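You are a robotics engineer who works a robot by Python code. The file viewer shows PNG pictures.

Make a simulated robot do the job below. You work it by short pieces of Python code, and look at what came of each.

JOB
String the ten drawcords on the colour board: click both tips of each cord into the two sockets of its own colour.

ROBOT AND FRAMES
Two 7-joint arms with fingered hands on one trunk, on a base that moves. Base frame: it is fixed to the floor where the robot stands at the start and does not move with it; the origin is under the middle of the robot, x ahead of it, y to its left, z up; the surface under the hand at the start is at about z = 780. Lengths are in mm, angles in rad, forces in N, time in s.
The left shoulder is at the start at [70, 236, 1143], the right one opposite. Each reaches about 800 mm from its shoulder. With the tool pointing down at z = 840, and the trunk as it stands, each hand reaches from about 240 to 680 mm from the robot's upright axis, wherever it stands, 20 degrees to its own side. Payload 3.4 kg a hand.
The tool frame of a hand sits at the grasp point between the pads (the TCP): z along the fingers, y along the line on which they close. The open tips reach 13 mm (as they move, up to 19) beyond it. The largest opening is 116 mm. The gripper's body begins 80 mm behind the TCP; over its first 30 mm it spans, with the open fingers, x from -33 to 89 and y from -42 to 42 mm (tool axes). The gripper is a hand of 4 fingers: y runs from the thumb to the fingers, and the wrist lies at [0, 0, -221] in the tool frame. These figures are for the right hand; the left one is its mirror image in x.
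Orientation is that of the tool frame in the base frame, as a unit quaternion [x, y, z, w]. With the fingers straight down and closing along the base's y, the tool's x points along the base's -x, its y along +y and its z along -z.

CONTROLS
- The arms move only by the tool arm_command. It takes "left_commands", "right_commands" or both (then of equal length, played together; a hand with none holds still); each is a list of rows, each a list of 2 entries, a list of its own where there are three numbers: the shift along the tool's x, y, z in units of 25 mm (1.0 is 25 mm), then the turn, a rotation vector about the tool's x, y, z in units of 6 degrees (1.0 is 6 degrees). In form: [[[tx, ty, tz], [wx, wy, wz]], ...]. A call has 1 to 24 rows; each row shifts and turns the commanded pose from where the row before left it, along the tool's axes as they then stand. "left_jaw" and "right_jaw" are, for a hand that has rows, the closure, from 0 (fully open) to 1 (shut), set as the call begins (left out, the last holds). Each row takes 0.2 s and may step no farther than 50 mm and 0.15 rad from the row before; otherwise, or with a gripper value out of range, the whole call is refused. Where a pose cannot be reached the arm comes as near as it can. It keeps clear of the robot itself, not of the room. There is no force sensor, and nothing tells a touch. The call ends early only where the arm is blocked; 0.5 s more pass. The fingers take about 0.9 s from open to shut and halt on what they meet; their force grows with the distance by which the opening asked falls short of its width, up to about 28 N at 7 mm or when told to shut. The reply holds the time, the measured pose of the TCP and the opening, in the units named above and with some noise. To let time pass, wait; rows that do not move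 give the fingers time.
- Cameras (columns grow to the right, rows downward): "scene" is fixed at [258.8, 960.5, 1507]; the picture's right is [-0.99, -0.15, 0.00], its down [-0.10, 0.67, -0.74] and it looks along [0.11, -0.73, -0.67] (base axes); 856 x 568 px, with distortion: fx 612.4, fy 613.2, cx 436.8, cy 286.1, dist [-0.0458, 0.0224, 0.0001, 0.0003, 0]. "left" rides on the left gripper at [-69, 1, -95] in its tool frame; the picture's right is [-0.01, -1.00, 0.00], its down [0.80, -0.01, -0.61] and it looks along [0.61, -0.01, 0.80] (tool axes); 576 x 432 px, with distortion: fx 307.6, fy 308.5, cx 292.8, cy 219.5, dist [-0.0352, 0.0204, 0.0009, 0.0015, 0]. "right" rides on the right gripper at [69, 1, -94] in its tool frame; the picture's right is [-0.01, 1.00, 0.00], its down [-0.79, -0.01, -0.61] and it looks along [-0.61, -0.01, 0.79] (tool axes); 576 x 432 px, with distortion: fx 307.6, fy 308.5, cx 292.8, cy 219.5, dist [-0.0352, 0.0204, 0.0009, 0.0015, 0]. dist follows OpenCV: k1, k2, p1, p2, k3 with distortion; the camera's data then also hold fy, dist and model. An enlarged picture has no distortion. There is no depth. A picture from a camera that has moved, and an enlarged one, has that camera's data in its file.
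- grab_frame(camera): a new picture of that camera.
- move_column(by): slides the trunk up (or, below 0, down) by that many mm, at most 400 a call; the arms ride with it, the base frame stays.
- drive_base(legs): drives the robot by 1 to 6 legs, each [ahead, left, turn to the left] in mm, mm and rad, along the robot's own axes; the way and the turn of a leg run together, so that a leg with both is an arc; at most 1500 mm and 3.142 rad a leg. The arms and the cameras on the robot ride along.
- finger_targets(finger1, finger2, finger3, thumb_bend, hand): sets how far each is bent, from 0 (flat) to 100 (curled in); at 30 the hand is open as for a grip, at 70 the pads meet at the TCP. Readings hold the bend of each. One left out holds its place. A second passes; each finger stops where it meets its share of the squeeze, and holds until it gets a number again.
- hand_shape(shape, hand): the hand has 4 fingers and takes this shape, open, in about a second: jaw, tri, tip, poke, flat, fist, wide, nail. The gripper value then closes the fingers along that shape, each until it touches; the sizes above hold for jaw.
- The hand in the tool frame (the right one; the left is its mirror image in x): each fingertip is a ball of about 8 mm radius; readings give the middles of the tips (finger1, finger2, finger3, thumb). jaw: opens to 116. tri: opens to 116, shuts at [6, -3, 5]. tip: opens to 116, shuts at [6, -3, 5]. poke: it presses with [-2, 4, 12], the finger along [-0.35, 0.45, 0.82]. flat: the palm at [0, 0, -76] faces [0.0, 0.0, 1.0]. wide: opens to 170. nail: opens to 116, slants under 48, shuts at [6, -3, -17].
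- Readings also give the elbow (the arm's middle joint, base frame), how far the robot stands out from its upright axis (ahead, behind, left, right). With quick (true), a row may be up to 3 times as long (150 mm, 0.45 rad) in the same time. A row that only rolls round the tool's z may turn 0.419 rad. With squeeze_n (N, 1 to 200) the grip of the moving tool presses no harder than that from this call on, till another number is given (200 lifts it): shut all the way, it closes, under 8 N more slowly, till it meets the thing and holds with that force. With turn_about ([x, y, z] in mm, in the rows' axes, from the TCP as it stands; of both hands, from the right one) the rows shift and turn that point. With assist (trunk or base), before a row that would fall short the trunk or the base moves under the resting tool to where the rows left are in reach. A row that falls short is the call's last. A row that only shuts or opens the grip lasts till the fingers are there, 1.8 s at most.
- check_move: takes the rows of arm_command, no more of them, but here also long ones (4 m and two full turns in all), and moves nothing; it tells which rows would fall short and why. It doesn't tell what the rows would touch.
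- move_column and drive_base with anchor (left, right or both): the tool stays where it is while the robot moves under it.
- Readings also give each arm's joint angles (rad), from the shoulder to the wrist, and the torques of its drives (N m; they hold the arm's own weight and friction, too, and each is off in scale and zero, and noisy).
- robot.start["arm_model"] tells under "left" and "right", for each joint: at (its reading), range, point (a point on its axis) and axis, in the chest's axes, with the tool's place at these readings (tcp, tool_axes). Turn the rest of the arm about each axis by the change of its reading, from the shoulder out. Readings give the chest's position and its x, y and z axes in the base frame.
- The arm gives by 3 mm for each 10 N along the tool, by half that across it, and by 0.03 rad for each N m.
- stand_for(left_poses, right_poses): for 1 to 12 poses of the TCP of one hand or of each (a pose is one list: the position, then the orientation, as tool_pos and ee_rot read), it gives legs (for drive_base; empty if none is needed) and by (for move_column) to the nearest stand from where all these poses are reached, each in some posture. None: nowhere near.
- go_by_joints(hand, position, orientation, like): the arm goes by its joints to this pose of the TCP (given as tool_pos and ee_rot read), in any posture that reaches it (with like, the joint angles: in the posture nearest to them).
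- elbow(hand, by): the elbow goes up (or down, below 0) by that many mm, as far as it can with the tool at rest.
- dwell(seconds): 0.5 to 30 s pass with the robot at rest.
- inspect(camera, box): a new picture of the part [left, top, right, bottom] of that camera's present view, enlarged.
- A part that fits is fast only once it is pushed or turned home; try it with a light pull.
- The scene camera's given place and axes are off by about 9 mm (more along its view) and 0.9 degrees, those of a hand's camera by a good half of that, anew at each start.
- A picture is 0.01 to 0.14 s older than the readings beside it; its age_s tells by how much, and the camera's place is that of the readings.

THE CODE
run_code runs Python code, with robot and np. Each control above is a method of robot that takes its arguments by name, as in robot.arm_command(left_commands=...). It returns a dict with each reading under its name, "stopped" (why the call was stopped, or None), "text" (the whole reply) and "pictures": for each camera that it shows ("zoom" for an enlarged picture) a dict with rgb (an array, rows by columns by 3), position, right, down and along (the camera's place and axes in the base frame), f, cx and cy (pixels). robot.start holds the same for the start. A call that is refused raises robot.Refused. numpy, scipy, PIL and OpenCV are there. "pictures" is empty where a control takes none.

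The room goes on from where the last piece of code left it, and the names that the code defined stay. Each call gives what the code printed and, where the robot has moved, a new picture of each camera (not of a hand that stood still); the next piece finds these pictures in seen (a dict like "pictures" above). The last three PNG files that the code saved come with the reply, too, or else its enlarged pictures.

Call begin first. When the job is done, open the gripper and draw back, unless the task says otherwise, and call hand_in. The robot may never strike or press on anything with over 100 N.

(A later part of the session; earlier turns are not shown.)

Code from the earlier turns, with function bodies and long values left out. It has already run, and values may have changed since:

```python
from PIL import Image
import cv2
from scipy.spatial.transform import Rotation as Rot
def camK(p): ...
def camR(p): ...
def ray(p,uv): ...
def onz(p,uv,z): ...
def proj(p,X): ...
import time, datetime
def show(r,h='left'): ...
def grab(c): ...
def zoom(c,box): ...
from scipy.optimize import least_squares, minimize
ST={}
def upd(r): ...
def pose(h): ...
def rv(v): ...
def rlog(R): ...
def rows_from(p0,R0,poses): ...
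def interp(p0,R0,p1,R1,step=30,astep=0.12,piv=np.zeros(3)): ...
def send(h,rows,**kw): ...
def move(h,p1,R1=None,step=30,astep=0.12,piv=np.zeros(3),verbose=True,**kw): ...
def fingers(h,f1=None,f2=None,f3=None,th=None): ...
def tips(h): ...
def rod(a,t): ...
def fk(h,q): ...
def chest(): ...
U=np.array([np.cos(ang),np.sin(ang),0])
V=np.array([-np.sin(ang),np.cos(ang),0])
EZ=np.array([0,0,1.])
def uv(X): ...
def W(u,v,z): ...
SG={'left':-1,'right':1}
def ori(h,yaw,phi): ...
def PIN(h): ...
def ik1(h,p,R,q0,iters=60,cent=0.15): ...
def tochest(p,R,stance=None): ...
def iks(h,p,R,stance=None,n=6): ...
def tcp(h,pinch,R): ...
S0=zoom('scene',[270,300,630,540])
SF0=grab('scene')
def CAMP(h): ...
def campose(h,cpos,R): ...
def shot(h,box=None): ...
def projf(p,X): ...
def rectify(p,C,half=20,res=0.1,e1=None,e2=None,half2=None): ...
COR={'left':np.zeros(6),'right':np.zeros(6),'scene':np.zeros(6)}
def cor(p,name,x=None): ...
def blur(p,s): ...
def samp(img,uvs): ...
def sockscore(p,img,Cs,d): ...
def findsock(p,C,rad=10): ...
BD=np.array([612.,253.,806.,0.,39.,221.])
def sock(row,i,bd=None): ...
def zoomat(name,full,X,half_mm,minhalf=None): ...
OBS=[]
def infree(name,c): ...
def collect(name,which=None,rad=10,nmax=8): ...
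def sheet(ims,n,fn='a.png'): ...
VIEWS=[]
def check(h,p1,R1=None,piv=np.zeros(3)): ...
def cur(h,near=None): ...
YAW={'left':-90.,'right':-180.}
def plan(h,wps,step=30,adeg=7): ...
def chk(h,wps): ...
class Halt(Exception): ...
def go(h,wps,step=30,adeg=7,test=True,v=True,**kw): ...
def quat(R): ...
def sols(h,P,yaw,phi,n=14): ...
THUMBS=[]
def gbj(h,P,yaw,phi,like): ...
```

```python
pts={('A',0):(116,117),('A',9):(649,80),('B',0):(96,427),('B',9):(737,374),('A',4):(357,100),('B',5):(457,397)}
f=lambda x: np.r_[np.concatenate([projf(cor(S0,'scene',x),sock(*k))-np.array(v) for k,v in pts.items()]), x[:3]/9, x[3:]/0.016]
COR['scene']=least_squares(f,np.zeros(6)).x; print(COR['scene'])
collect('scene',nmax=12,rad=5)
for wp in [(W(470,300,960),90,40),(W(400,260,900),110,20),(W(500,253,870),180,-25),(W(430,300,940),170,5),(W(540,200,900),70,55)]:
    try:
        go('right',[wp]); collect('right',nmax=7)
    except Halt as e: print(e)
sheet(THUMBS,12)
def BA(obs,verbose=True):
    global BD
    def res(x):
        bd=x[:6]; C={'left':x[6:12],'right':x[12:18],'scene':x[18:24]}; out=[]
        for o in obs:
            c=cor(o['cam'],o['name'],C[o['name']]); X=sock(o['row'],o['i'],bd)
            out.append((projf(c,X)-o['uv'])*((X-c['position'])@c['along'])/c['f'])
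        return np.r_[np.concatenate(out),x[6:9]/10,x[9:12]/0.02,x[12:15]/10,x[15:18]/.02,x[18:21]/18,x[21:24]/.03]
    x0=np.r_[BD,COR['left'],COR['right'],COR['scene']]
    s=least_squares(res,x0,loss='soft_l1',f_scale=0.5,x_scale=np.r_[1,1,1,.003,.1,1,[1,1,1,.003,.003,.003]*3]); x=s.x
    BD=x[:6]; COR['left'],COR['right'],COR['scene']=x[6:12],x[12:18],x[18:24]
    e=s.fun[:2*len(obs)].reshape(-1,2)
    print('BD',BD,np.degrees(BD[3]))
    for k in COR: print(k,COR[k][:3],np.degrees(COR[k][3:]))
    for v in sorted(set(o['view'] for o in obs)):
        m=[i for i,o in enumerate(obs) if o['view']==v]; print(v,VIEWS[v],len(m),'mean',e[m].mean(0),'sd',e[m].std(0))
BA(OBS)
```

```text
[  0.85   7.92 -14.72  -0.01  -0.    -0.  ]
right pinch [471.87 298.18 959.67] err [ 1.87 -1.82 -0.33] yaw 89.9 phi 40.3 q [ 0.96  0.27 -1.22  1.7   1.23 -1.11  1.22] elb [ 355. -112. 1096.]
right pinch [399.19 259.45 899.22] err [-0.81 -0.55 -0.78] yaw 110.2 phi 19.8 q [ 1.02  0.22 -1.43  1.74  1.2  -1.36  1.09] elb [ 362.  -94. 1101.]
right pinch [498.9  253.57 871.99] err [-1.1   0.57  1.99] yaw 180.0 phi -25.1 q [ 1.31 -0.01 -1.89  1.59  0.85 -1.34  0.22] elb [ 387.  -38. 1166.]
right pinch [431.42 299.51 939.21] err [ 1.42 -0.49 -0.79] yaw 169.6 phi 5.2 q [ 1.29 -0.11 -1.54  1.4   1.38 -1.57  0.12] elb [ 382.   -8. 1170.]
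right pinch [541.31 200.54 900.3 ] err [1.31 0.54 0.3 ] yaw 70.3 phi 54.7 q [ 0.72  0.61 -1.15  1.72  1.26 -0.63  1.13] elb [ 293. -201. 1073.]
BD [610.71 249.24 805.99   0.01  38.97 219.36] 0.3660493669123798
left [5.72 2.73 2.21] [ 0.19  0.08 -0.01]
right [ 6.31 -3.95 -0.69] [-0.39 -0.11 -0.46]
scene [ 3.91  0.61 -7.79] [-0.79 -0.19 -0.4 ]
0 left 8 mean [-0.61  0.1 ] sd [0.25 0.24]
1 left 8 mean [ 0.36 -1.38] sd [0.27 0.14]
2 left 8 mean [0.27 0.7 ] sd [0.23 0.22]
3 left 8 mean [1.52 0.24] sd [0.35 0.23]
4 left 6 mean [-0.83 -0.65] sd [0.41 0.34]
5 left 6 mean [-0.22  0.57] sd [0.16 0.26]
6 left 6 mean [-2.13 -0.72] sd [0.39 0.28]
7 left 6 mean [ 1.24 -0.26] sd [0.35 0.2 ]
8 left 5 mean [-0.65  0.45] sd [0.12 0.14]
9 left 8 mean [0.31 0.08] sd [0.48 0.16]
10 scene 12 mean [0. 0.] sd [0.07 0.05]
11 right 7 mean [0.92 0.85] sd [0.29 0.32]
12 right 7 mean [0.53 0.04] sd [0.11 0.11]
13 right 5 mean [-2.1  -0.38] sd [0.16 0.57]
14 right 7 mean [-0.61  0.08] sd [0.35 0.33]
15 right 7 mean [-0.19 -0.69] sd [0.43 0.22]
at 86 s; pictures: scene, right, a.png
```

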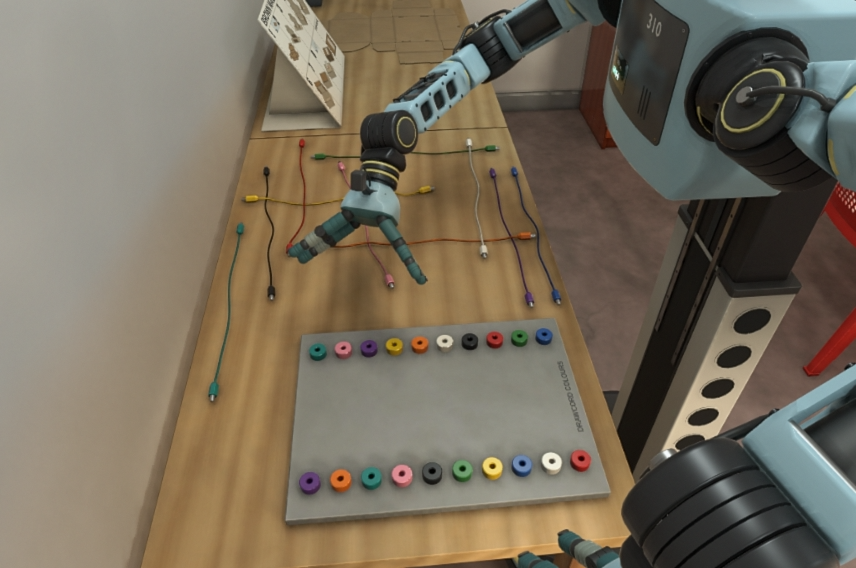

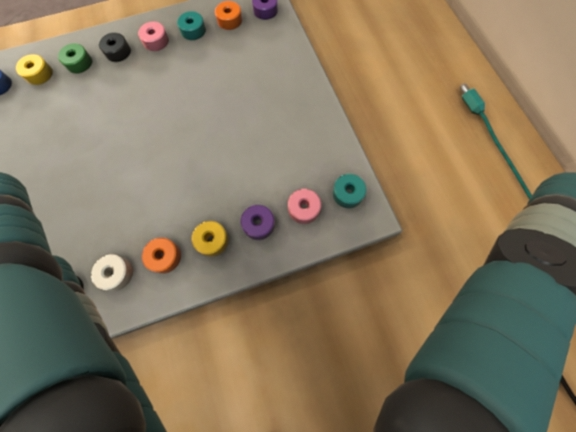

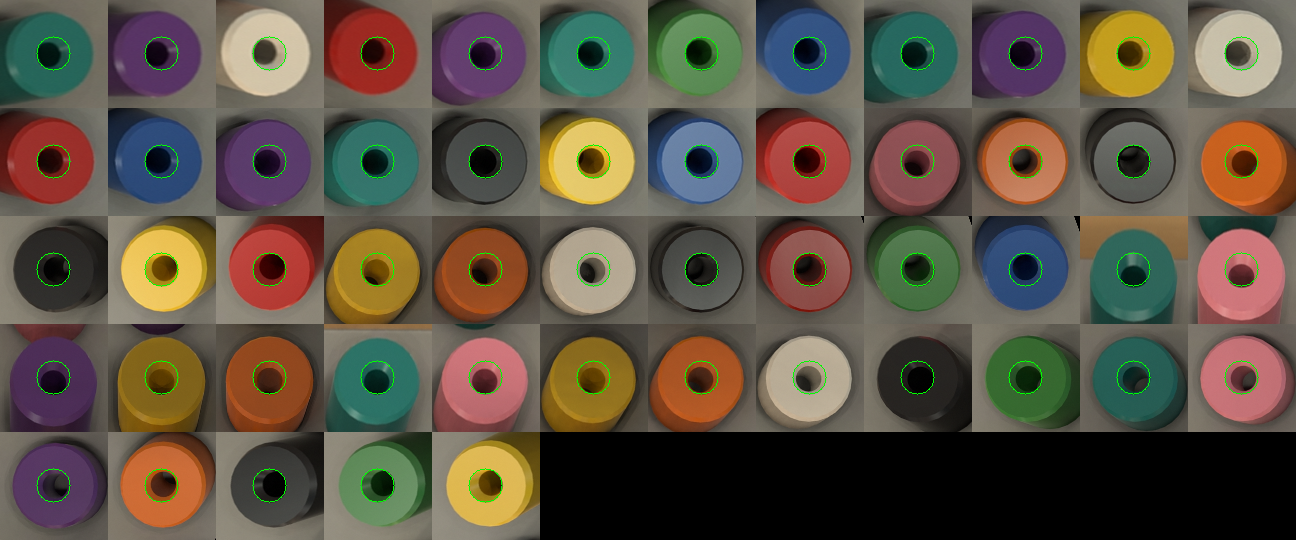

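```python
def topview(p,u0=170,u1=830,v0=-450,v1=600,z=784,res=1.0,grid=True):
    vv,uu=np.meshgrid(np.arange(v1,v0,-res),np.arange(u1,u0,-res))
    m=projf(p,uu[...,None]*U+vv[...,None]*V+z*EZ).astype(np.float32)
    im=cv2.remap(p['rgb'],m[...,0],m[...,1],cv2.INTER_CUBIC)
    if grid:
        for u in range(int(np.ceil(u0/100))*100,int(u1),100):
            y=int((u1-u)/res); cv2.line(im,(0,y),(8,y),(255,255,255),1); cv2.putText(im,str(u),(10,y+4),0,0.4,(255,255,255),1)
            for v in range(int(np.ceil(v0/100))*100,int(v1),100): cv2.drawMarker(im,(int((v1-v)/res),y),(255,255,255),0,5,1)
        for v in range(int(np.ceil(v0/100))*100,int(v1),100):
            x=int((v1-v)/res); cv2.putText(im,str(v),(x-12,12),0,0.4,(255,255,255),1)
    return im
SC=cor(SF0,'scene')
Image.fromarray(topview(SC)).save('a.png')
Pk=onz(SC,(390,281),787); print(uv(Pk))
fingers('right',f2=57,f3=57)
go('right',[(Pk+70*EZ,100,55)])
print(tips('right'))
full=cor(grab('right'),'right'); z=zoomat('right',full,Pk,25); zs=zoomat('scene',SC,Pk,25,30)
sheet([z['rgb'],cv2.resize(zs['rgb'],(650,432))],2,'b.png')
```

```text
[495.92  85.35 787.  ]
right pinch [494.58  86.23 856.32] err [-1.35  0.88 -0.68] yaw 99.9 phi 55.3 q [ 0.64  0.75 -1.01  1.47  1.94 -1.1   0.07] elb [ 266. -231. 1081.]
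[[ 18.4  92.5 -11.2]
 [-19.3  31.    5.3]
 [-18.9 -29.5   6.1]
 [ 19.1 -92.4 -10.6]]
at 89 s; pictures: scene, right, a.png, b.png
```

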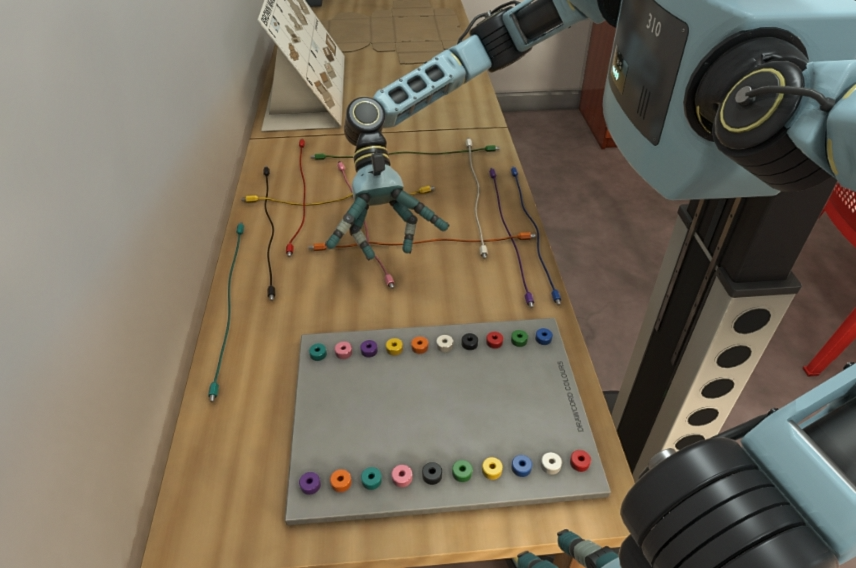

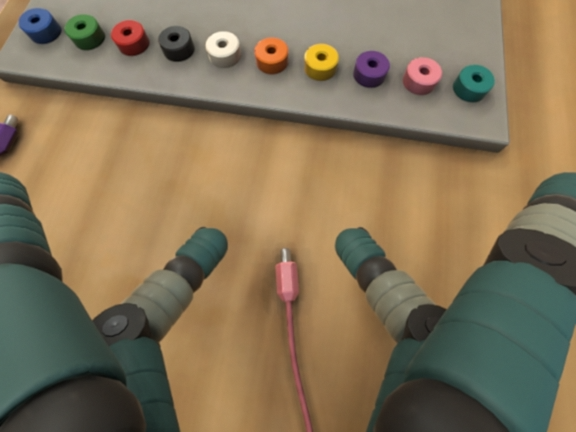

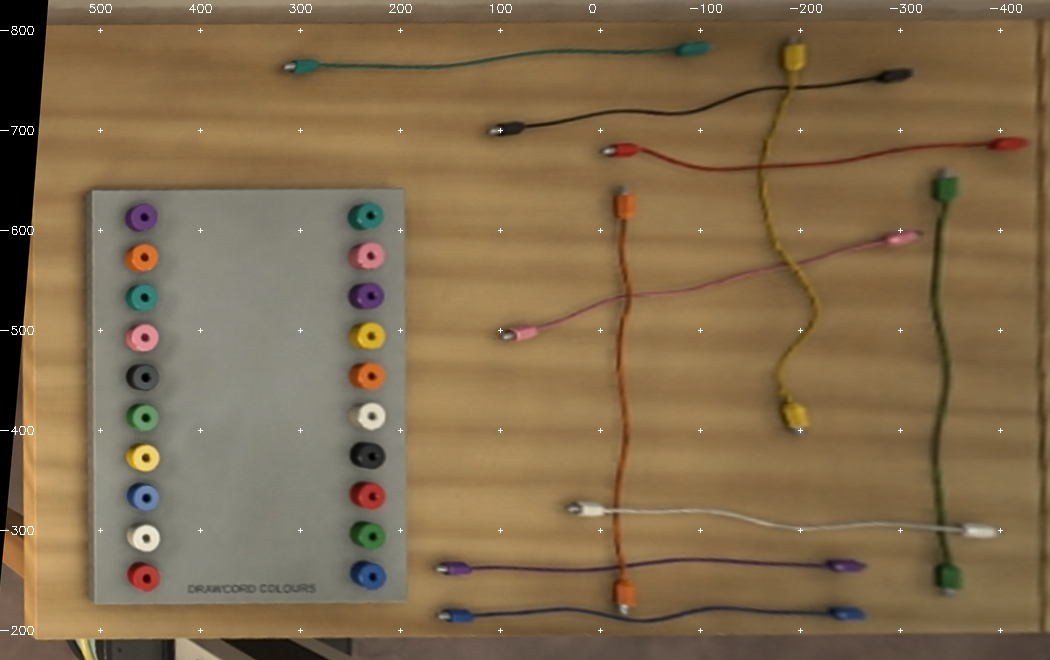

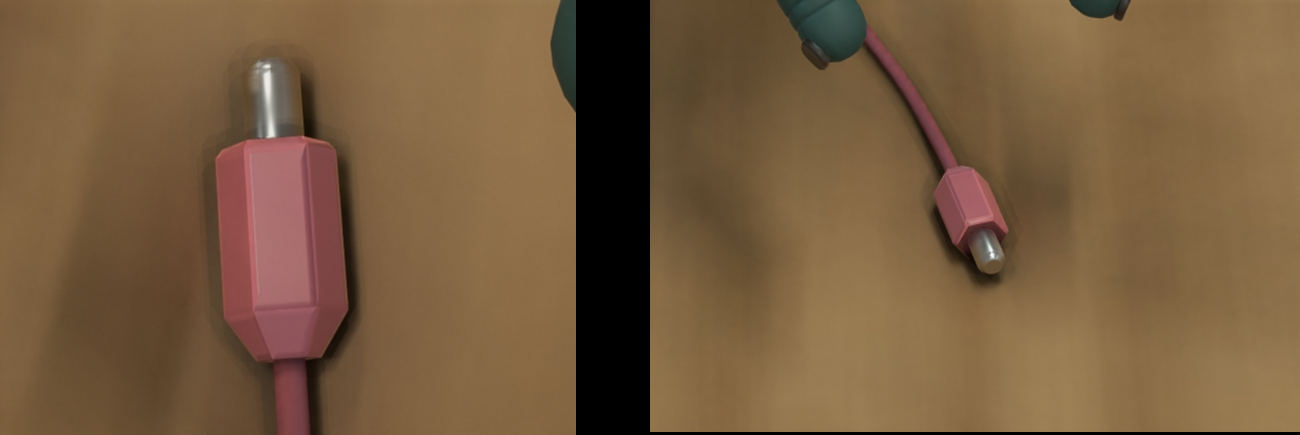

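```python
def tri(views):
    A=np.zeros((3,3)); b=np.zeros(3)
    for p,q in views:
        d=ray(p,q)[0]; M=np.eye(3)-np.outer(d,d); A+=M; b+=M@p['position']
    X=np.linalg.solve(A,b)
    return X,[float(np.linalg.norm(np.cross(X-p['position'],ray(p,q)[0]))) for p,q in views]
k=np.array([zs['rgb'].shape[1]/650,zs['rgb'].shape[0]/432])
for nm,a,b in [('FL',(217,158),(1007-650,230)),('FR',(336,148),(953-650,245)),('RR',(348,306),(935-650,200)),('topRL',(256,310),(969-650,178)),('topRR',(316,306),(949-650,182))]:
    X,e=tri([(z,a),(zs,np.array(b)*k)]); print(nm,uv(X),e)
Q=onz(z,[(217,158),(336,148),(224,318),(348,306),(273,57),(290,358),(249,100),(302,96),(275,380),(307,378)],786.5)
print(uv(Q)); print('width',np.linalg.norm(Q[0]-Q[1]),np.linalg.norm(Q[2]-Q[3]),'len',np.linalg.norm(Q[0]-Q[2]),'pin',np.linalg.norm(Q[4]-(Q[0]+Q[1])/2),'pin d',np.linalg.norm(Q[6]-Q[7]),'cord d',np.linalg.norm(Q[8]-Q[9]))
ax=(Q[0]+Q[1]-Q[2]-Q[3]); ax/=np.linalg.norm(ax)
im=rectify(z,(Q[0]+Q[1])/2,14,0.05,np.cross(ax,EZ),-ax,32)
for s in range(-30,31,5): cv2.line(im,(0,640-s*20),(30,640-s*20),(255,255,255),1); cv2.putText(im,str(s),(32,644-s*20),0,0.5,(255,255,255),1)
Image.fromarray(np.rot90(im[300:])).save('a.png')
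```

```text
FL [487.51  90.64 786.81] [0.9364305691612169, 0.9364305691611746]
FR [500.71  94.25 786.15] [0.8870471277382305, 0.8870471277382391]
RR [504.88  76.99 785.35] [0.6602949322693614, 0.6602949322692772]
topRL [495.64  74.49 789.81] [1.3317710046411109, 1.3317710046410085]
topRR [501.3   76.   790.13] [0.5494614187329577, 0.5494614187328697]
[[486.54  90.62 786.5 ]
 [499.83  94.16 786.5 ]
 [490.77  73.15 786.5 ]
 [504.22  76.88 786.5 ]
 [490.72 103.4  786.5 ]
 [498.83  70.18 786.5 ]
 [488.91  97.9  786.5 ]
 [494.89  99.44 786.5 ]
 [497.62  67.57 786.5 ]
 [501.08  68.4  786.5 ]]
width 13.749730815211565 13.958371675934591 len 17.980501216033424 pin 11.279364842013866 pin d 6.178844579400376 cord d 3.553475129178523
at 89 s; pictures: a.png
```

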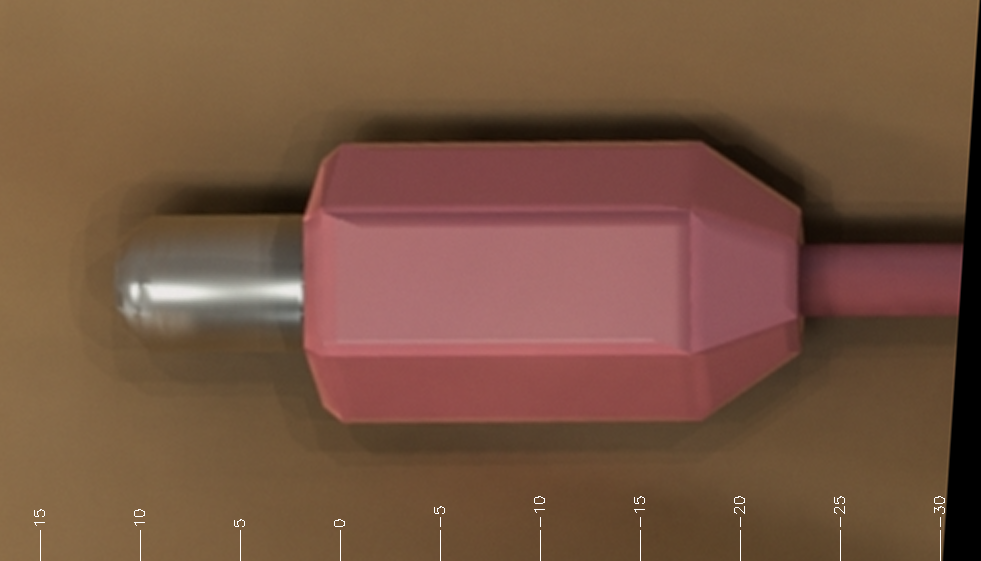

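```python
DIM=dict(r0=5.9,c=1.0,R=6.93,L=19.,T=24.,r1=3.6,pr=3.15,pl=10.)
def mkmodel(D):
    t=np.arange(6)*np.pi/3; rings=[(0,D['r0']),(-D['c'],D['R']),(-D['L'],D['R']),(-D['T'],D['r1'])]
    Vx=np.array([[[s,r*np.cos(a),r*np.sin(a)] for a in t] for s,r in rings])  # x = axis (pin +x), y = corner dir, z = face up
    def fn(k,j):
        if k<0: return np.array([1.,0,0])
        if k>2: return np.array([-1.,0,0])
        n=np.cross(Vx[k,(j+1)%6]-Vx[k,j%6],Vx[k+1,j%6]-Vx[k,j%6]); n/=np.linalg.norm(n)
        return n*np.sign(n[1:]@Vx[k,j%6,1:])
    Pts=[];Tn=[];N1=[];N2=[]
    def add(a,b,n1,n2):
        L=np.linalg.norm(b-a); n=max(1,int(round(L/1.5)))
        for i in range(n): Pts.append(a+(b-a)*(i+.5)/n); Tn.append((b-a)/L); N1.append(n1); N2.append(n2)
    for k in range(4):
        for j in range(6):
            add(Vx[k,j],Vx[k,(j+1)%6],fn(k-1,j),fn(k,j))
            if k<3: add(Vx[k,j],Vx[k+1,j],fn(k,j-1),fn(k,j))
    return dict(P=np.array(Pts),T=np.array(Tn),N1=np.array(N1),N2=np.array(N2),D=dict(D))
MOD=mkmodel(DIM)
def tipedges(p,F,R,M=None):
    "F (n,3), R (n,3,3) -> world points, tangents, weights"
    M=MOD if M is None else M; D=M['D']
    cam=np.einsum('nij,ni->nj',R,p['position']-F)
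    vw=cam[:,None]-M['P']; vw/=np.linalg.norm(vw,axis=-1,keepdims=True)
    a=(vw*M['N1']).sum(-1); b=(vw*M['N2']).sum(-1)
    w=np.where((a>0)^(b>0),1.0,np.where((a>0)&(b>0),0.5,0.))
    n=len(F); side=np.stack([0*cam[:,0],-cam[:,2],cam[:,1]],1); side/=np.linalg.norm(side,axis=1,keepdims=True)
    ex=np.array([1.,0,0]); PP=[];TT=[];WW=[]
    cn=cam/np.linalg.norm(cam,axis=1,keepdims=True); cot=cn[:,0]/np.sqrt(1-cn[:,0]**2+1e-9)
    for s in np.arange(1,D['pl']-1.4,1.3):
        for sg in (1,-1): PP.append(s*ex+sg*D['pr']*side); TT.append(np.tile(ex,(n,1))); WW.append(1.0*(s>-cot*5))
    for s in (-D['T']-1.5,-D['T']-3):
        for sg in (1,-1): PP.append(s*ex+sg*1.75*side); TT.append(np.tile(ex,(n,1))); WW.append(0.7*(-s-D['T']>cot*3))
    up=np.cross(cn,side); up*=np.sign(up[:,:1]); rad=np.cross(ex,side); rad*=np.sign((rad*up).sum(1,keepdims=True)+1e-9)
    for o in (-1,0,1): PP.append(D['pl']*ex+o*side+rad*1.6*np.minimum(1,np.abs(cot)*8)[:,None]); TT.append(side); WW.append(np.full(n,0.7))
    Pl=np.concatenate([np.broadcast_to(M['P'],(n,)+M['P'].shape),np.stack(PP,1)],1)
    Tl=np.concatenate([np.broadcast_to(M['T'],(n,)+M['T'].shape),np.stack(TT,1)],1)
    w=np.concatenate([w,np.stack(WW,1)],1)
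    keep=w.max(0)>0
    Rt=R.transpose(0,2,1)
    return F[:,None]+Pl[:,keep]@Rt, Tl[:,keep]@Rt, w[:,keep]
def tipscore(p,img,F,R,dpx,M=None):
    X,T,w=tipedges(p,F,R,M)
    a=projf(p,X); t=projf(p,X+T*0.5)-a; L=np.linalg.norm(t,axis=-1,keepdims=True); t/=L+1e-9; nrm=np.stack([-t[...,1],t[...,0]],-1)
    w=w*np.minimum(1,L[...,0]/(L.max()*0.7))
    g=np.linalg.norm(samp(img,a+nrm*dpx)-samp(img,a-nrm*dpx),axis=-1)
    if 'mask' in p: w=w*(samp(p['mask'],a)[...,0]>0.5)
    return (w*np.sqrt(g+2)).sum(1)/(w.sum(1)+15)
def axesR(d,up=EZ):
    d=d/np.linalg.norm(d); y=np.cross(up,d); y/=np.linalg.norm(y); return np.stack([d,y,np.cross(d,y)],1)
def fittip(views,C0,R0,sig,prior=0.02,N=500,stages=((1.2,5),(0.6,5),(0.3,6),(0.17,6)),M=None,seed=0):
    "C0: point on axis 10 mm behind the front face; sig: sd of shift (tip axes) and turn (deg)"
    rg=np.random.default_rng(seed); sig=np.array(sig,float); mu=np.zeros(6); cov=np.diag(sig**2)
    def mk(x):
        R=R0@Rot.from_rotvec(np.radians(x[:,3:])).as_matrix(); return C0+x[:,:3]@R0.T+10*R[:,:,0],R
    first=True
    for d,its in stages:
        ims=[]
        for p in views:
            ppm=p['f']/np.linalg.norm(C0-p['position']); dp=max(d*ppm,0.9); ims.append((blur(p,max(0.5,dp*0.6)),dp))
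        cov=cov+np.diag(np.minimum(sig,np.array([d,d,d*3,d*10,d*10,d*5])*0.4)**2)
        for it in range(its):
            x=rg.multivariate_normal(mu,cov,N*(4 if first else 1)); x[0]=mu; first=False; F,R=mk(x)
            sc=sum(tipscore(p,im,F,R,dp,M) for p,(im,dp) in zip(views,ims))/len(views)-prior*((x/sig)**2).sum(1)
            o=np.argsort(-sc)[:N//12]; mu=x[o].mean(0); cov=0.7*np.cov(x[o].T)+0.3*cov
    F,R=mk(mu[None]); return F[0],R[0],float(sc[o].mean()),mu
def drawtip(p,F,R,M=None):
    im=p['rgb'].copy(); X,T,w=tipedges(p,F[None],R[None],M)
    for q,ww in zip(projf(p,X[0]),w[0]):
        if ww>0: cv2.circle(im,(int(round(q[0]*8)),int(round(q[1]*8))),9,(0,255,0) if ww>0.6 else (0,255,255),-1,cv2.LINE_AA,3)
    return im
def dirv(yaw): return np.cos(np.radians(yaw))*U+np.sin(np.radians(yaw))*V
def yawof(d): return np.degrees(np.arctan2(d@V,d@U))
t=time.time()
F,R,sc,mu=fittip([z],Pk-EZ,axesR(dirv(100)),[4,4,1.5,3,3,10]); print(uv(F),yawof(R[:,0]),sc,mu,time.time()-t)
F2,R2,sc,mu=fittip([zs],Pk-EZ,axesR(dirv(100)),[4,4,0.1,1,1,10]); print(uv(F2),yawof(R2[:,0]),sc,mu,time.time()-t)
sheet([drawtip(z,F,R),drawtip(zs,F2,R2)[100:532,200:700]],2)
```

```text
[492.98  93.26 787.04] 103.85539840410308 5.448897539239226 [-1.68  0.85  1.12 -0.17  0.47  3.86] 1.3980305194854736
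[494.51  92.54 786.07] 104.67556715660706 4.912332856878355 [-2.64 -0.67  0.01  0.44 -0.35  4.68] 2.831911563873291
at 89 s; pictures: a.png
```

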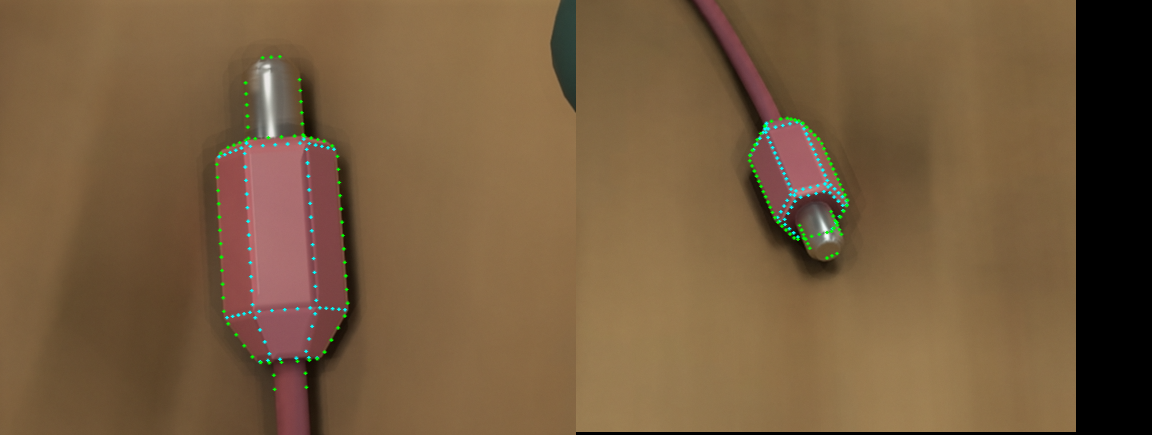

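```python
PHI=58.
def look(h,C,half=24):
    full=cor(grab(h),h); return zoomat(h,full,C,half)
def looktip(h,C,yaw,wide=False):
    z=look(h,C,34 if wide else 24)
    F,R,sc,mu=fittip([z],C,axesR(dirv(yaw)),[7,7,1.2,3,3,15] if wide else [2,2,1.2,4,4,5],stages=((2,5),(1.2,5),(0.6,5),(0.3,6),(0.17,6)) if wide else ((1.2,5),(0.6,5),(0.3,6),(0.17,6)))
    y=yawof(R[:,0]); y+=360*np.round((yaw-y)/360)
    print(' tip front',uv(F),'yaw %.1f pitch %.1f roll %.1f score %.2f'%(y,np.degrees(np.arcsin(R[2,0])),np.degrees(np.arcsin(R[2,1])),sc))
    return F,R,y,drawtip(z,F,R)
def settle(h,P,yaw,phi,tol=0.5,n=3):
    for i in range(n):
        p,y,f=cur(h,yaw)
        if np.linalg.norm(p-P)<tol and abs(y-yaw)<0.7 and abs(f-phi)<0.7: break
        go(h,[(P,yaw,phi)],test=False,v=False)
    p,y,f=cur(h,yaw); print(' settled',uv(p),'err',uv(p-P),'%.1f %.1f'%(y,f))
SG_=12.
def approach(h,C,yaw,phi=PHI):
    F,R,y,im1=looktip(h,C,yaw,True)
    G=F-SG_*R[:,0]
    go(h,[(G+18*EZ,y,phi)])
    F,R,y,im2=looktip(h,F-10*R[:,0],y)
    return F,R,y,[im1,im2]
fingers('right',f2=61,f3=61); print(tips('right'))
C=W(321,10,786)
go('right',[(C+55*EZ,88,PHI)])
F,R,y,ims=approach('right',C,88)
sheet(ims,2)
```

```text
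[[ 18.4  92.5 -11.2]
 [-18.7  21.    5.1]
 [-18.8 -20.7   5.5]
 [ 19.1 -92.4 -10.6]]
right pinch [320.47  10.24 840.21] err [-0.53  0.24 -0.79] yaw 88.0 phi 57.9 q [-0.03  1.38 -0.89  2.07  2.34 -0.58 -0.34] elb [ 142. -330. 1176.]
 tip front [322.16  26.68 787.63] yaw 86.5 pitch 0.0 roll -0.1 score 6.71
right pinch [321.92  15.68 806.19] err [0.48 0.98 0.56] yaw 86.5 phi 58.2 q [-0.04  1.27 -0.91  1.96  2.31 -0.58 -0.37] elb [ 138. -317. 1144.]
 tip front [321.32  27.21 787.57] yaw 86.6 pitch -0.4 roll 0.0 score 6.57
at 93 s; pictures: scene, right, a.png
```

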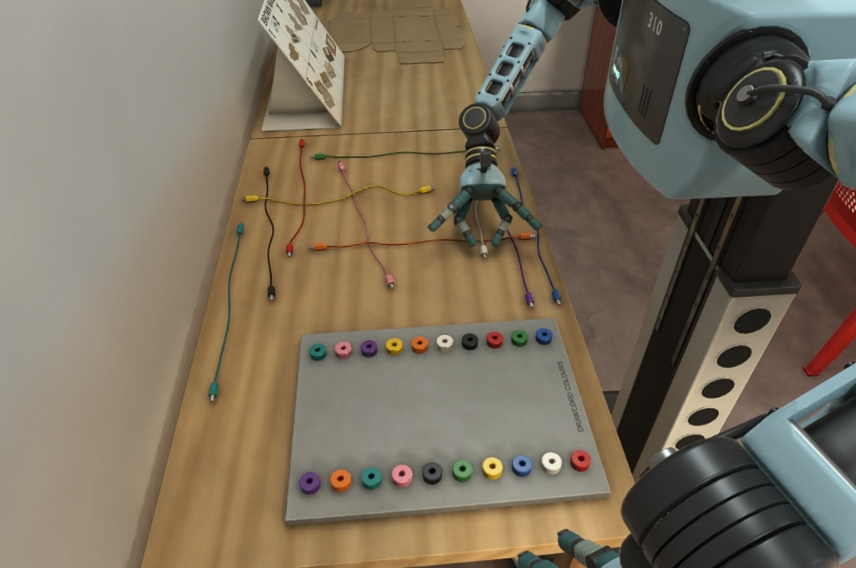

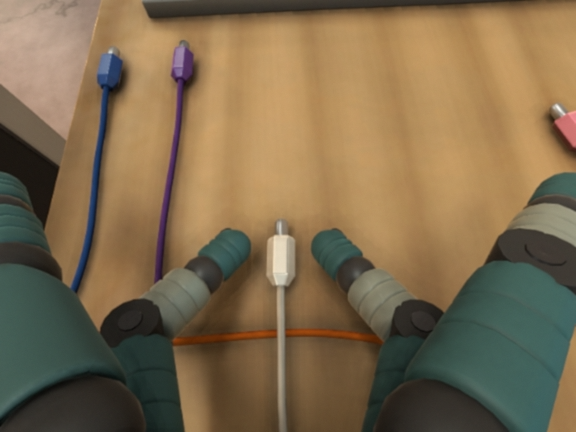

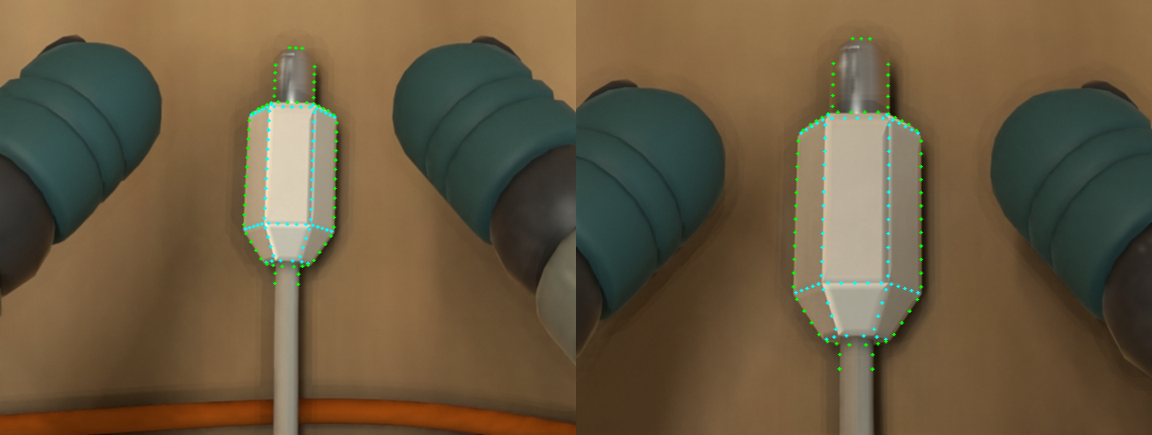

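```python
h='right'
G=F-SG_*R[:,0]; G[2]=792
go(h,[(G,y,PHI)],step=8); print(ST[h+'_joint torques'])
G[2]=789
go(h,[(G,y,PHI)],step=8); print(ST[h+'_joint torques'])
z1=look(h,G)
fingers(h,f2=74,f3=74); print(tips(h),ST[h+'_bend'],uv(cur(h)[0]))
z2=look(h,G)
F,R,sc,mu=fittip([z2],F-10*R[:,0],R,[2,2,2,15,8,5]); print(uv(F),mu,sc)
sheet([z1['rgb'],drawtip(z2,F,R)],2)
```

```text
right pinch [322.08  14.38 790.29] err [ 1.48 -0.85 -1.71] yaw 86.4 phi 58.1 q [-0.05  1.23 -0.91  1.9   2.3  -0.59 -0.4 ] elb [ 137. -314. 1133.]
[4.53, 6.56, 3.69, 3.29, 0.33, -0.22, 0.09]
right pinch [319.11  13.34 790.08] err [-1.49 -1.9   1.08] yaw 87.0 phi 58.2 q [-0.04  1.22 -0.92  1.9   2.29 -0.6  -0.4 ] elb [ 138. -311. 1130.]
[4.33, 6.43, 3.81, 3.11, 0.35, -0.29, 0.08]
[[ 18.4  92.5 -11.2]
 [-18.8  11.4   4.1]
 [-19.3 -11.6   3.8]
 [ 19.1 -92.4 -10.6]] [0.0, 68.0, 69.0, 0.0] [319.23  13.41 790.48]
[321.27  26.6  785.36] [ -0.59   0.27  -2.4  -24.    -0.73  -1.68] 4.549507833418567
at 96 s; pictures: scene, right, a.png
```

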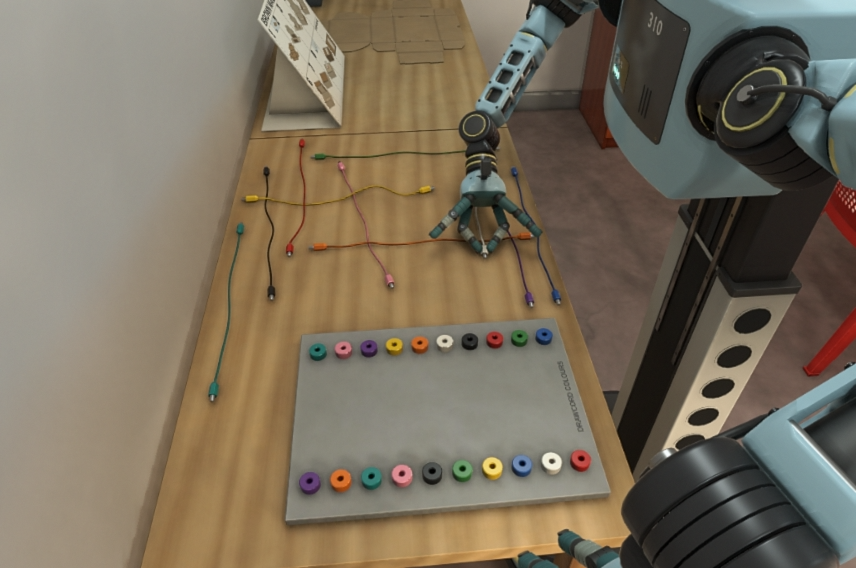

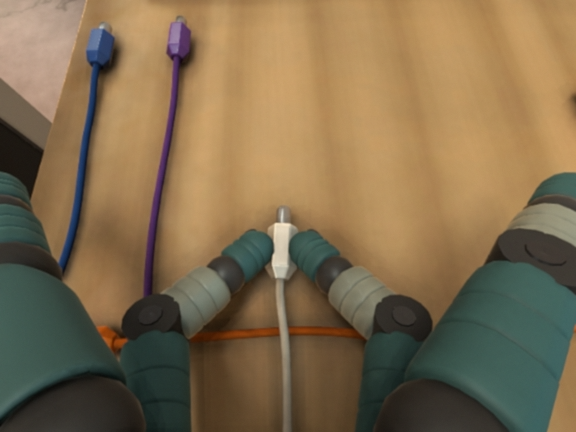

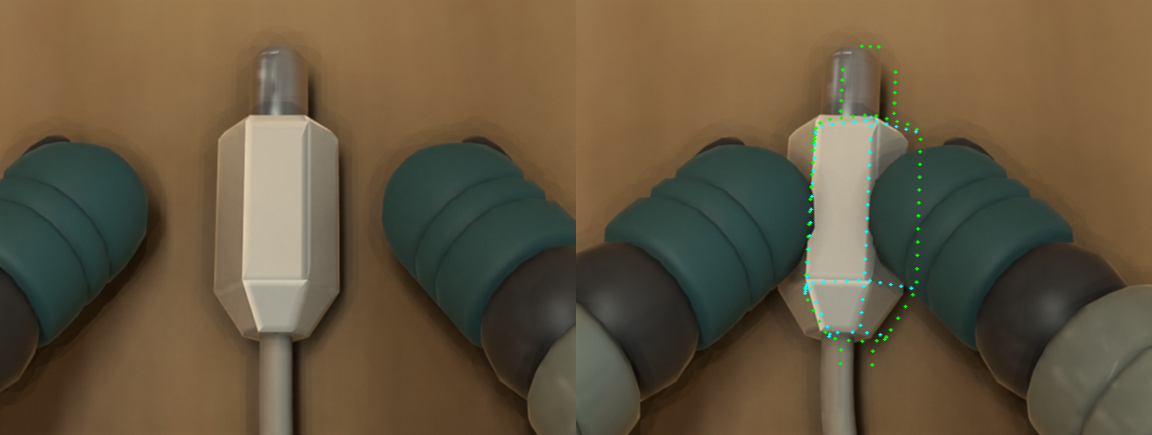

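```python
fingers(h,f2=62,f3=62)
def rel(h,d,w=np.zeros(3),n=1,**kw):
    "shift d (world) and turn w (world rotvec, about the pinch) from the commanded pose"
    p0,R0=pose(h); R1=rv(w)@R0; p1=p0+R0@PIN(h)+np.array(d)-R1@PIN(h)
    ps=[]
    for i in range(1,n+1):
        Ri=rv(np.array(w)*i/n)@R0; ps.append((p0+R0@PIN(h)+np.array(d)*i/n-Ri@PIN(h),Ri))
    return send(h,rows_from(p0,R0,ps),**kw)
def jac(h):
    cp,cR=chest(); p,R,P,A=fk(h,ST[h+'_joint angles']); pp=p+R@PIN(h)
    return cR@np.cross(A,pp-P).T/1000
def tq(h): return np.array(ST[h+'_joint torques'])
def force(h,t0): 
    "force of the hand on the world (N), from torque change"
    return uv(np.linalg.lstsq(jac(h).T,tq(h)-t0,rcond=None)[0])
t0=tq(h)
for i in range(5):
    rel(h,-1.0*EZ); print(uv(cur(h)[0]),force(h,t0),tips(h)[1:3].ravel())
z1=look(h,G); sheet([z1['rgb']],1)
```

```text
[319.11  13.34 790.08] [-0.81 -1.91  1.06] [-19.1  20.    4.  -18.7 -19.8   4. ]
[320.72  14.37 788.48] [-0.49  0.16 -0.2 ] [-19.1  20.    4.  -18.7 -19.8   4. ]
[320.24  14.27 788.48] [-0.13 -0.7  -4.1 ] [-18.7  19.    4.3 -19.2 -19.2   4.7]
[319.77  13.07 789.58] [ 1.1  -0.52 -7.7 ] [-18.6  18.8   4.2 -19.  -21.3   4.7]
[320.4   14.98 789.07] [-1.4   0.23 -9.89] [-20.   19.    3.7 -19.  -20.4   4.2]
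at 100 s; pictures: scene, a.png
```

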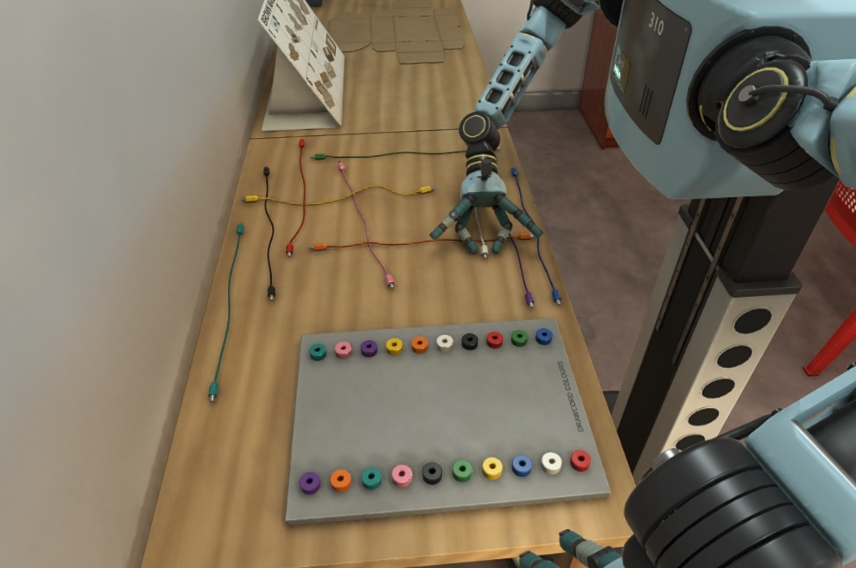

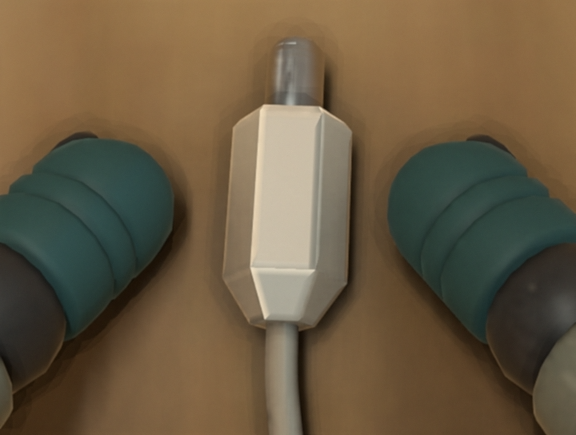

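```python
rel(h,2.0*EZ); print(force(h,t0))
fingers(h,f2=76,f3=76); print(tips(h)[1:3],ST[h+'_bend'],uv(cur(h)[0]),force(h,t0))
z1=look(h,G)
rel(h,30*EZ,n=4); print(tips(h)[1:3],ST[h+'_bend'],uv(cur(h)[0]))
z2=look(h,cur(h)[0]); zs=zoomat('scene',SC,cur(h)[0],40)
sheet([z1['rgb'],z2['rgb'],cv2.resize(zs['rgb'],(576,382))],3)
```

```text
[ 2.5   1.87 -6.63]
[[-18.8  10.7   2.3]
 [-18.8 -12.3   4.1]] [0.0, 69.0, 68.0, 0.0] [319.34  13.95 788.09] [ 0.28 -1.83 -2.44]
[[-19.1   5.6   0.9]
 [-19.5  -4.6   0.8]] [0.0, 72.0, 72.0, 0.0] [320.25  14.67 818.02]
at 103 s; pictures: scene, right, a.png
```

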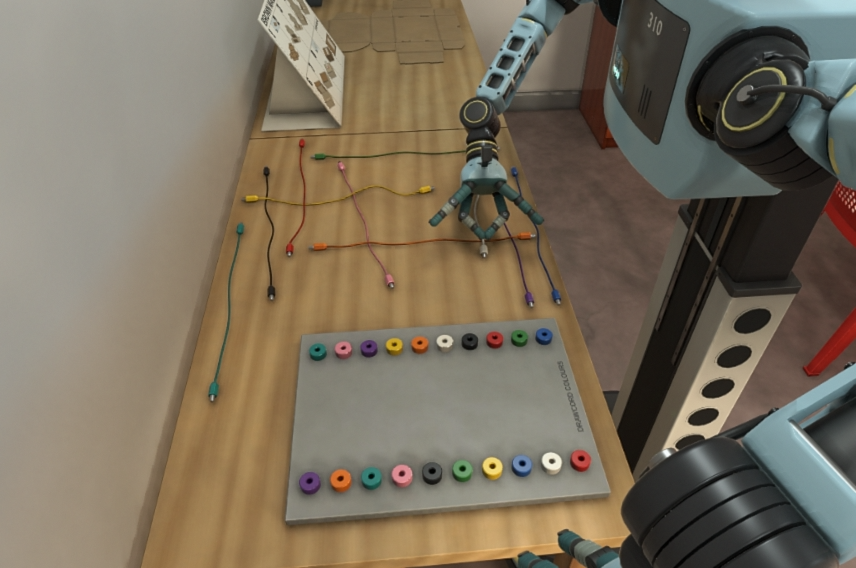

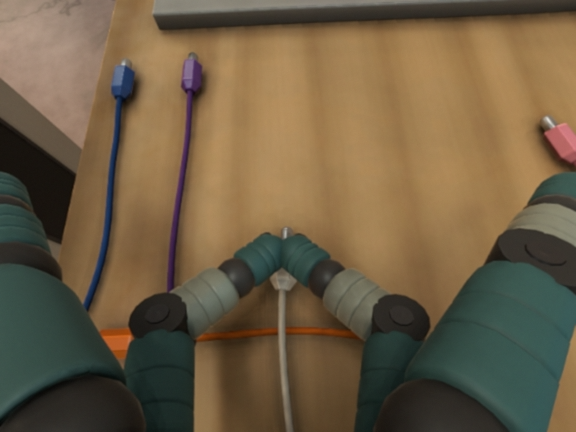

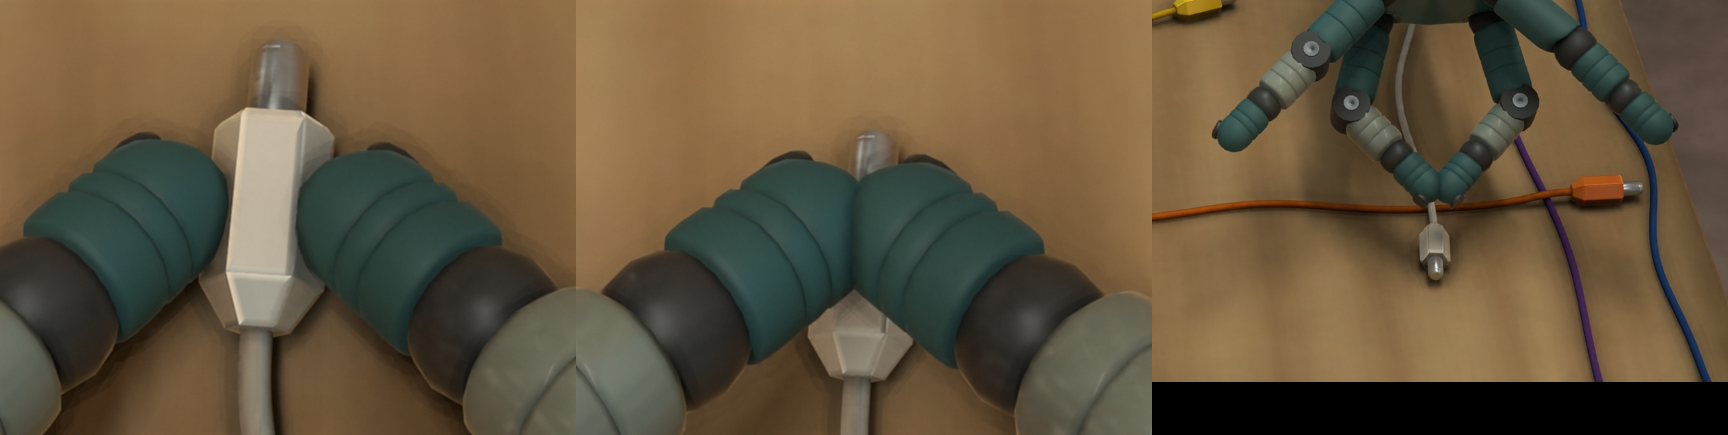

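```python
fingers(h,f2=62,f3=62)
Fg,Rg,y,im=looktip(h,W(321,17,786.5),y,True)
G=Fg-11*Rg[:,0]; G[2]=795
go(h,[(G,y,PHI)],step=10); t0=tq(h)
def press(h,t0,fz,st=1.0,nmax=14):
    for i in range(nmax):
        f=force(h,t0)
        if f[2]<-fz: break
        rel(h,-st*EZ)
    f=force(h,t0); print(' press',i,uv(cur(h)[0]),f)
    return f
press(h,t0,5,1.5)
fingers(h,f2=66,f3=66); print(tips(h)[1:3].ravel(),ST[h+'_bend'],force(h,t0))
z1=look(h,G)
press(h,t0,18,1.5); print(tips(h)[1:3].ravel(),ST[h+'_bend'],force(h,t0))
fingers(h,f2=68,f3=68); print(tips(h)[1:3].ravel(),ST[h+'_bend'],force(h,t0))
z2=look(h,G)
rel(h,30*EZ,n=5); print(tips(h)[1:3].ravel(),ST[h+'_bend'],uv(cur(h)[0]))
z3=look(h,cur(h)[0])
sheet([z1['rgb'],z2['rgb'],z3['rgb']],3)
```

```text
tip front [320.67  25.11 787.53] yaw 83.2 pitch -0.3 roll -0.1 score 6.28
right pinch [319.42  13.93 794.1 ] err [ 0.06 -0.25 -0.9 ] yaw 83.2 phi 58.0 q [-0.1   1.25 -0.89  1.94  2.34 -0.52 -0.41] elb [ 131. -319. 1138.]
 press 6 [319.59  14.15 788.89] [-3.04 -0.21 -8.92]
[-18.8  17.7   3.6 -19.1 -13.3   4.3] [0.0, 64.0, 67.0, 0.0] [ 2.9  -1.67 -8.03]
 press 3 [319.39  15.66 787.18] [ -1.5   -2.03 -19.13]
[-18.2  14.5   3.  -19.1 -12.5   3.1] [0.0, 66.0, 67.0, 0.0] [ -1.5   -2.03 -19.13]
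[-19.2  13.7   6.9 -18.9 -11.1   6.7] [0.0, 65.0, 67.0, 0.0] [ -1.35   3.74 -26.94]
[-19.4  11.2   4.9 -19.1 -11.3   5.4] [0.0, 68.0, 68.0, 0.0] [318.66  12.78 811.21]
at 114 s; pictures: scene, right, a.png
```

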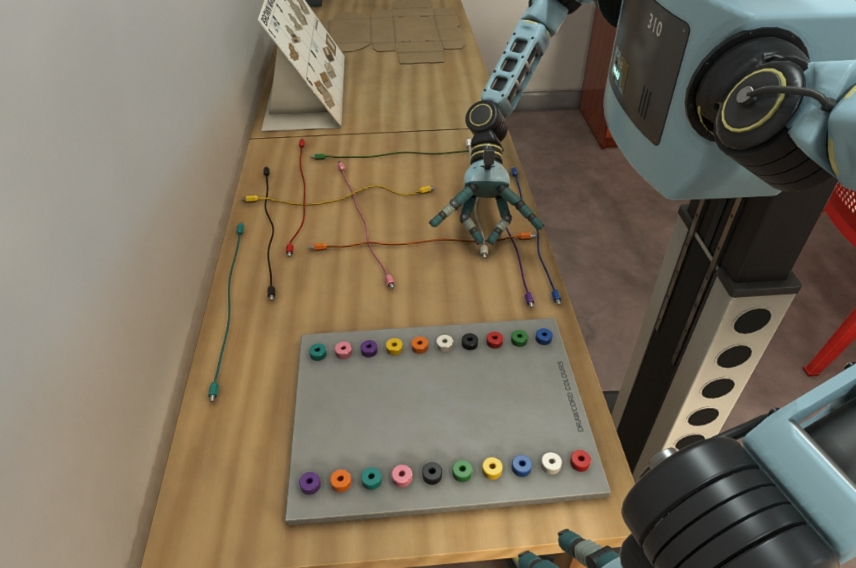

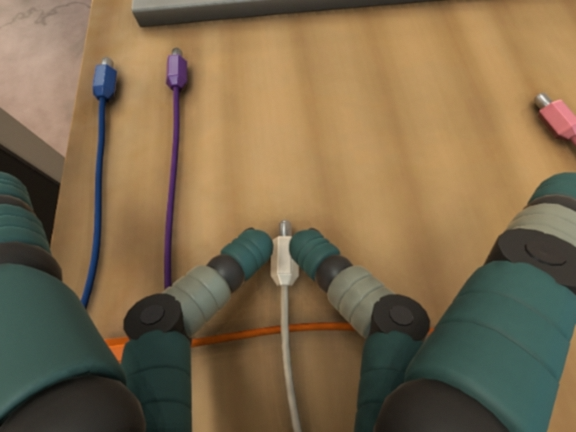

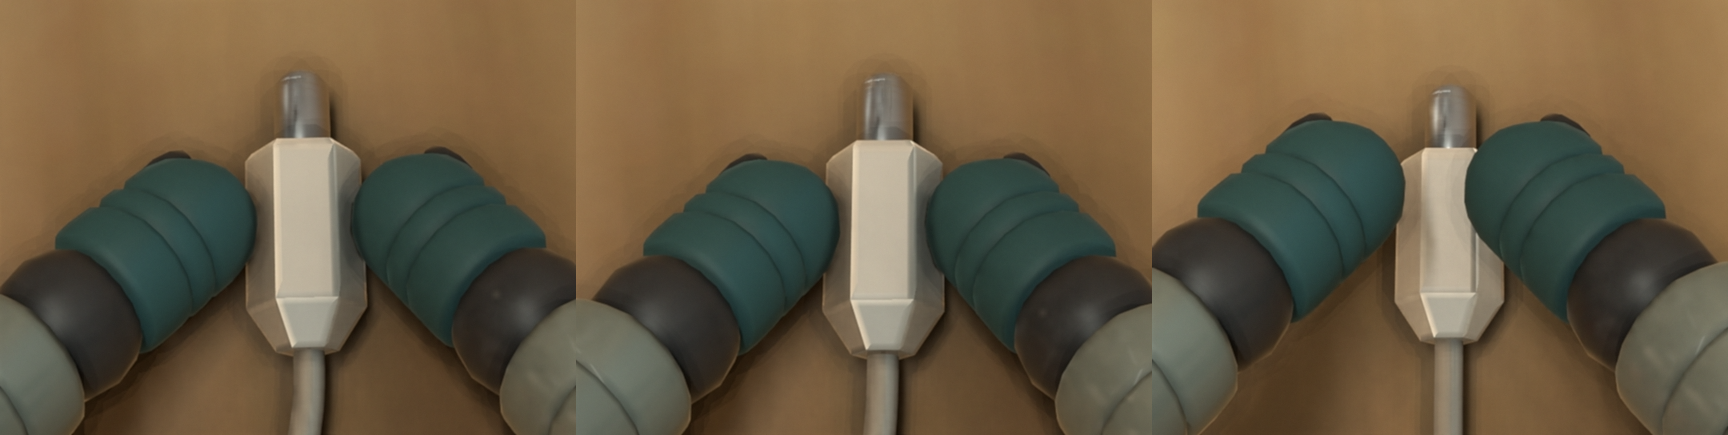

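```python
YAW['left']=20
go('left',[(W(400,560,1000),80,-10),(W(380,300,930),90,-30),(W(322,170,850),90,-38)])
fingers(h,f2=62,f3=62)
Fg,Rg,y,im=looktip(h,W(321,15,786.5),y,True)
G=Fg-11*Rg[:,0]; G[2]=795
go(h,[(G,y,PHI)],step=10); t0=tq(h)
LF=cor(grab('left'),'left')
def side(): return zoomat('left',LF,W(321,15,795),20)['rgb']
press(h,t0,4,1.5); ims=[side()]
fingers(h,f2=66,f3=66); ims.append(side()); print(tips(h)[1:3].ravel(),force(h,t0))
fingers(h,f2=69,f3=69); ims.append(side()); print(tips(h)[1:3].ravel(),force(h,t0))
for i in range(6):
    rel(h,2*EZ); ims.append(side()); print(tips(h)[1:3].ravel(),force(h,t0),uv(cur(h)[0]))
sheet(ims,3)
```

```text
left pinch [321.8  170.14 846.81] err [-0.2   0.14 -3.19] yaw 90.0 phi -37.6 q [ 0.09  0.78 -0.93  2.2  -2.28  1.01  0.97] elb [ 163.  583. 1039.]
 tip front [320.92  26.67 788.27] yaw 83.2 pitch -0.3 roll 0.1 score 6.31
right pinch [320.83  15.77 797.29] err [1.21 0.02 2.29] yaw 83.1 phi 58.1 q [-0.07  1.26 -0.91  1.96  2.34 -0.51 -0.41] elb [ 133. -318. 1137.]
 press 6 [320.56  16.35 789.09] [-1.03 -0.93 -4.58]
[-19.   16.5   2.6 -18.8 -12.9   3.8] [-0.16 -1.06 -3.51]
[-18.5  11.3   6.6 -18.5 -13.4   5. ] [-3.65  1.38 -7.21]
[-19.1  11.5   4.6 -19.1 -11.8   3.6] [-2.15 -1.58  0.36] [320.43  15.44 788.9 ]
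[-19.1  11.    5.2 -18.9 -10.7   5.8] [-1.43 -1.39  0.51] [320.24  14.92 790.88]
[-18.9   7.9   5.8 -19.   -9.7   5.1] [-0.59 -0.06 -0.52] [320.98  15.8  793.71]
[-19.2  10.2   4.5 -19.2 -10.4   5. ] [-1.91 -2.29  2.59] [318.84  16.69 794.7 ]
[-19.2  10.2   4.5 -19.2 -10.4   5. ] [-1.93 -2.58  2.96] [319.24  15.45 797.4 ]
[-19.2  10.2   4.5 -19.2 -10.4   5. ] [-1.67 -2.61  3.1 ] [318.93  15.43 799.6 ]
at 132 s; pictures: scene, right, left, a.png
```

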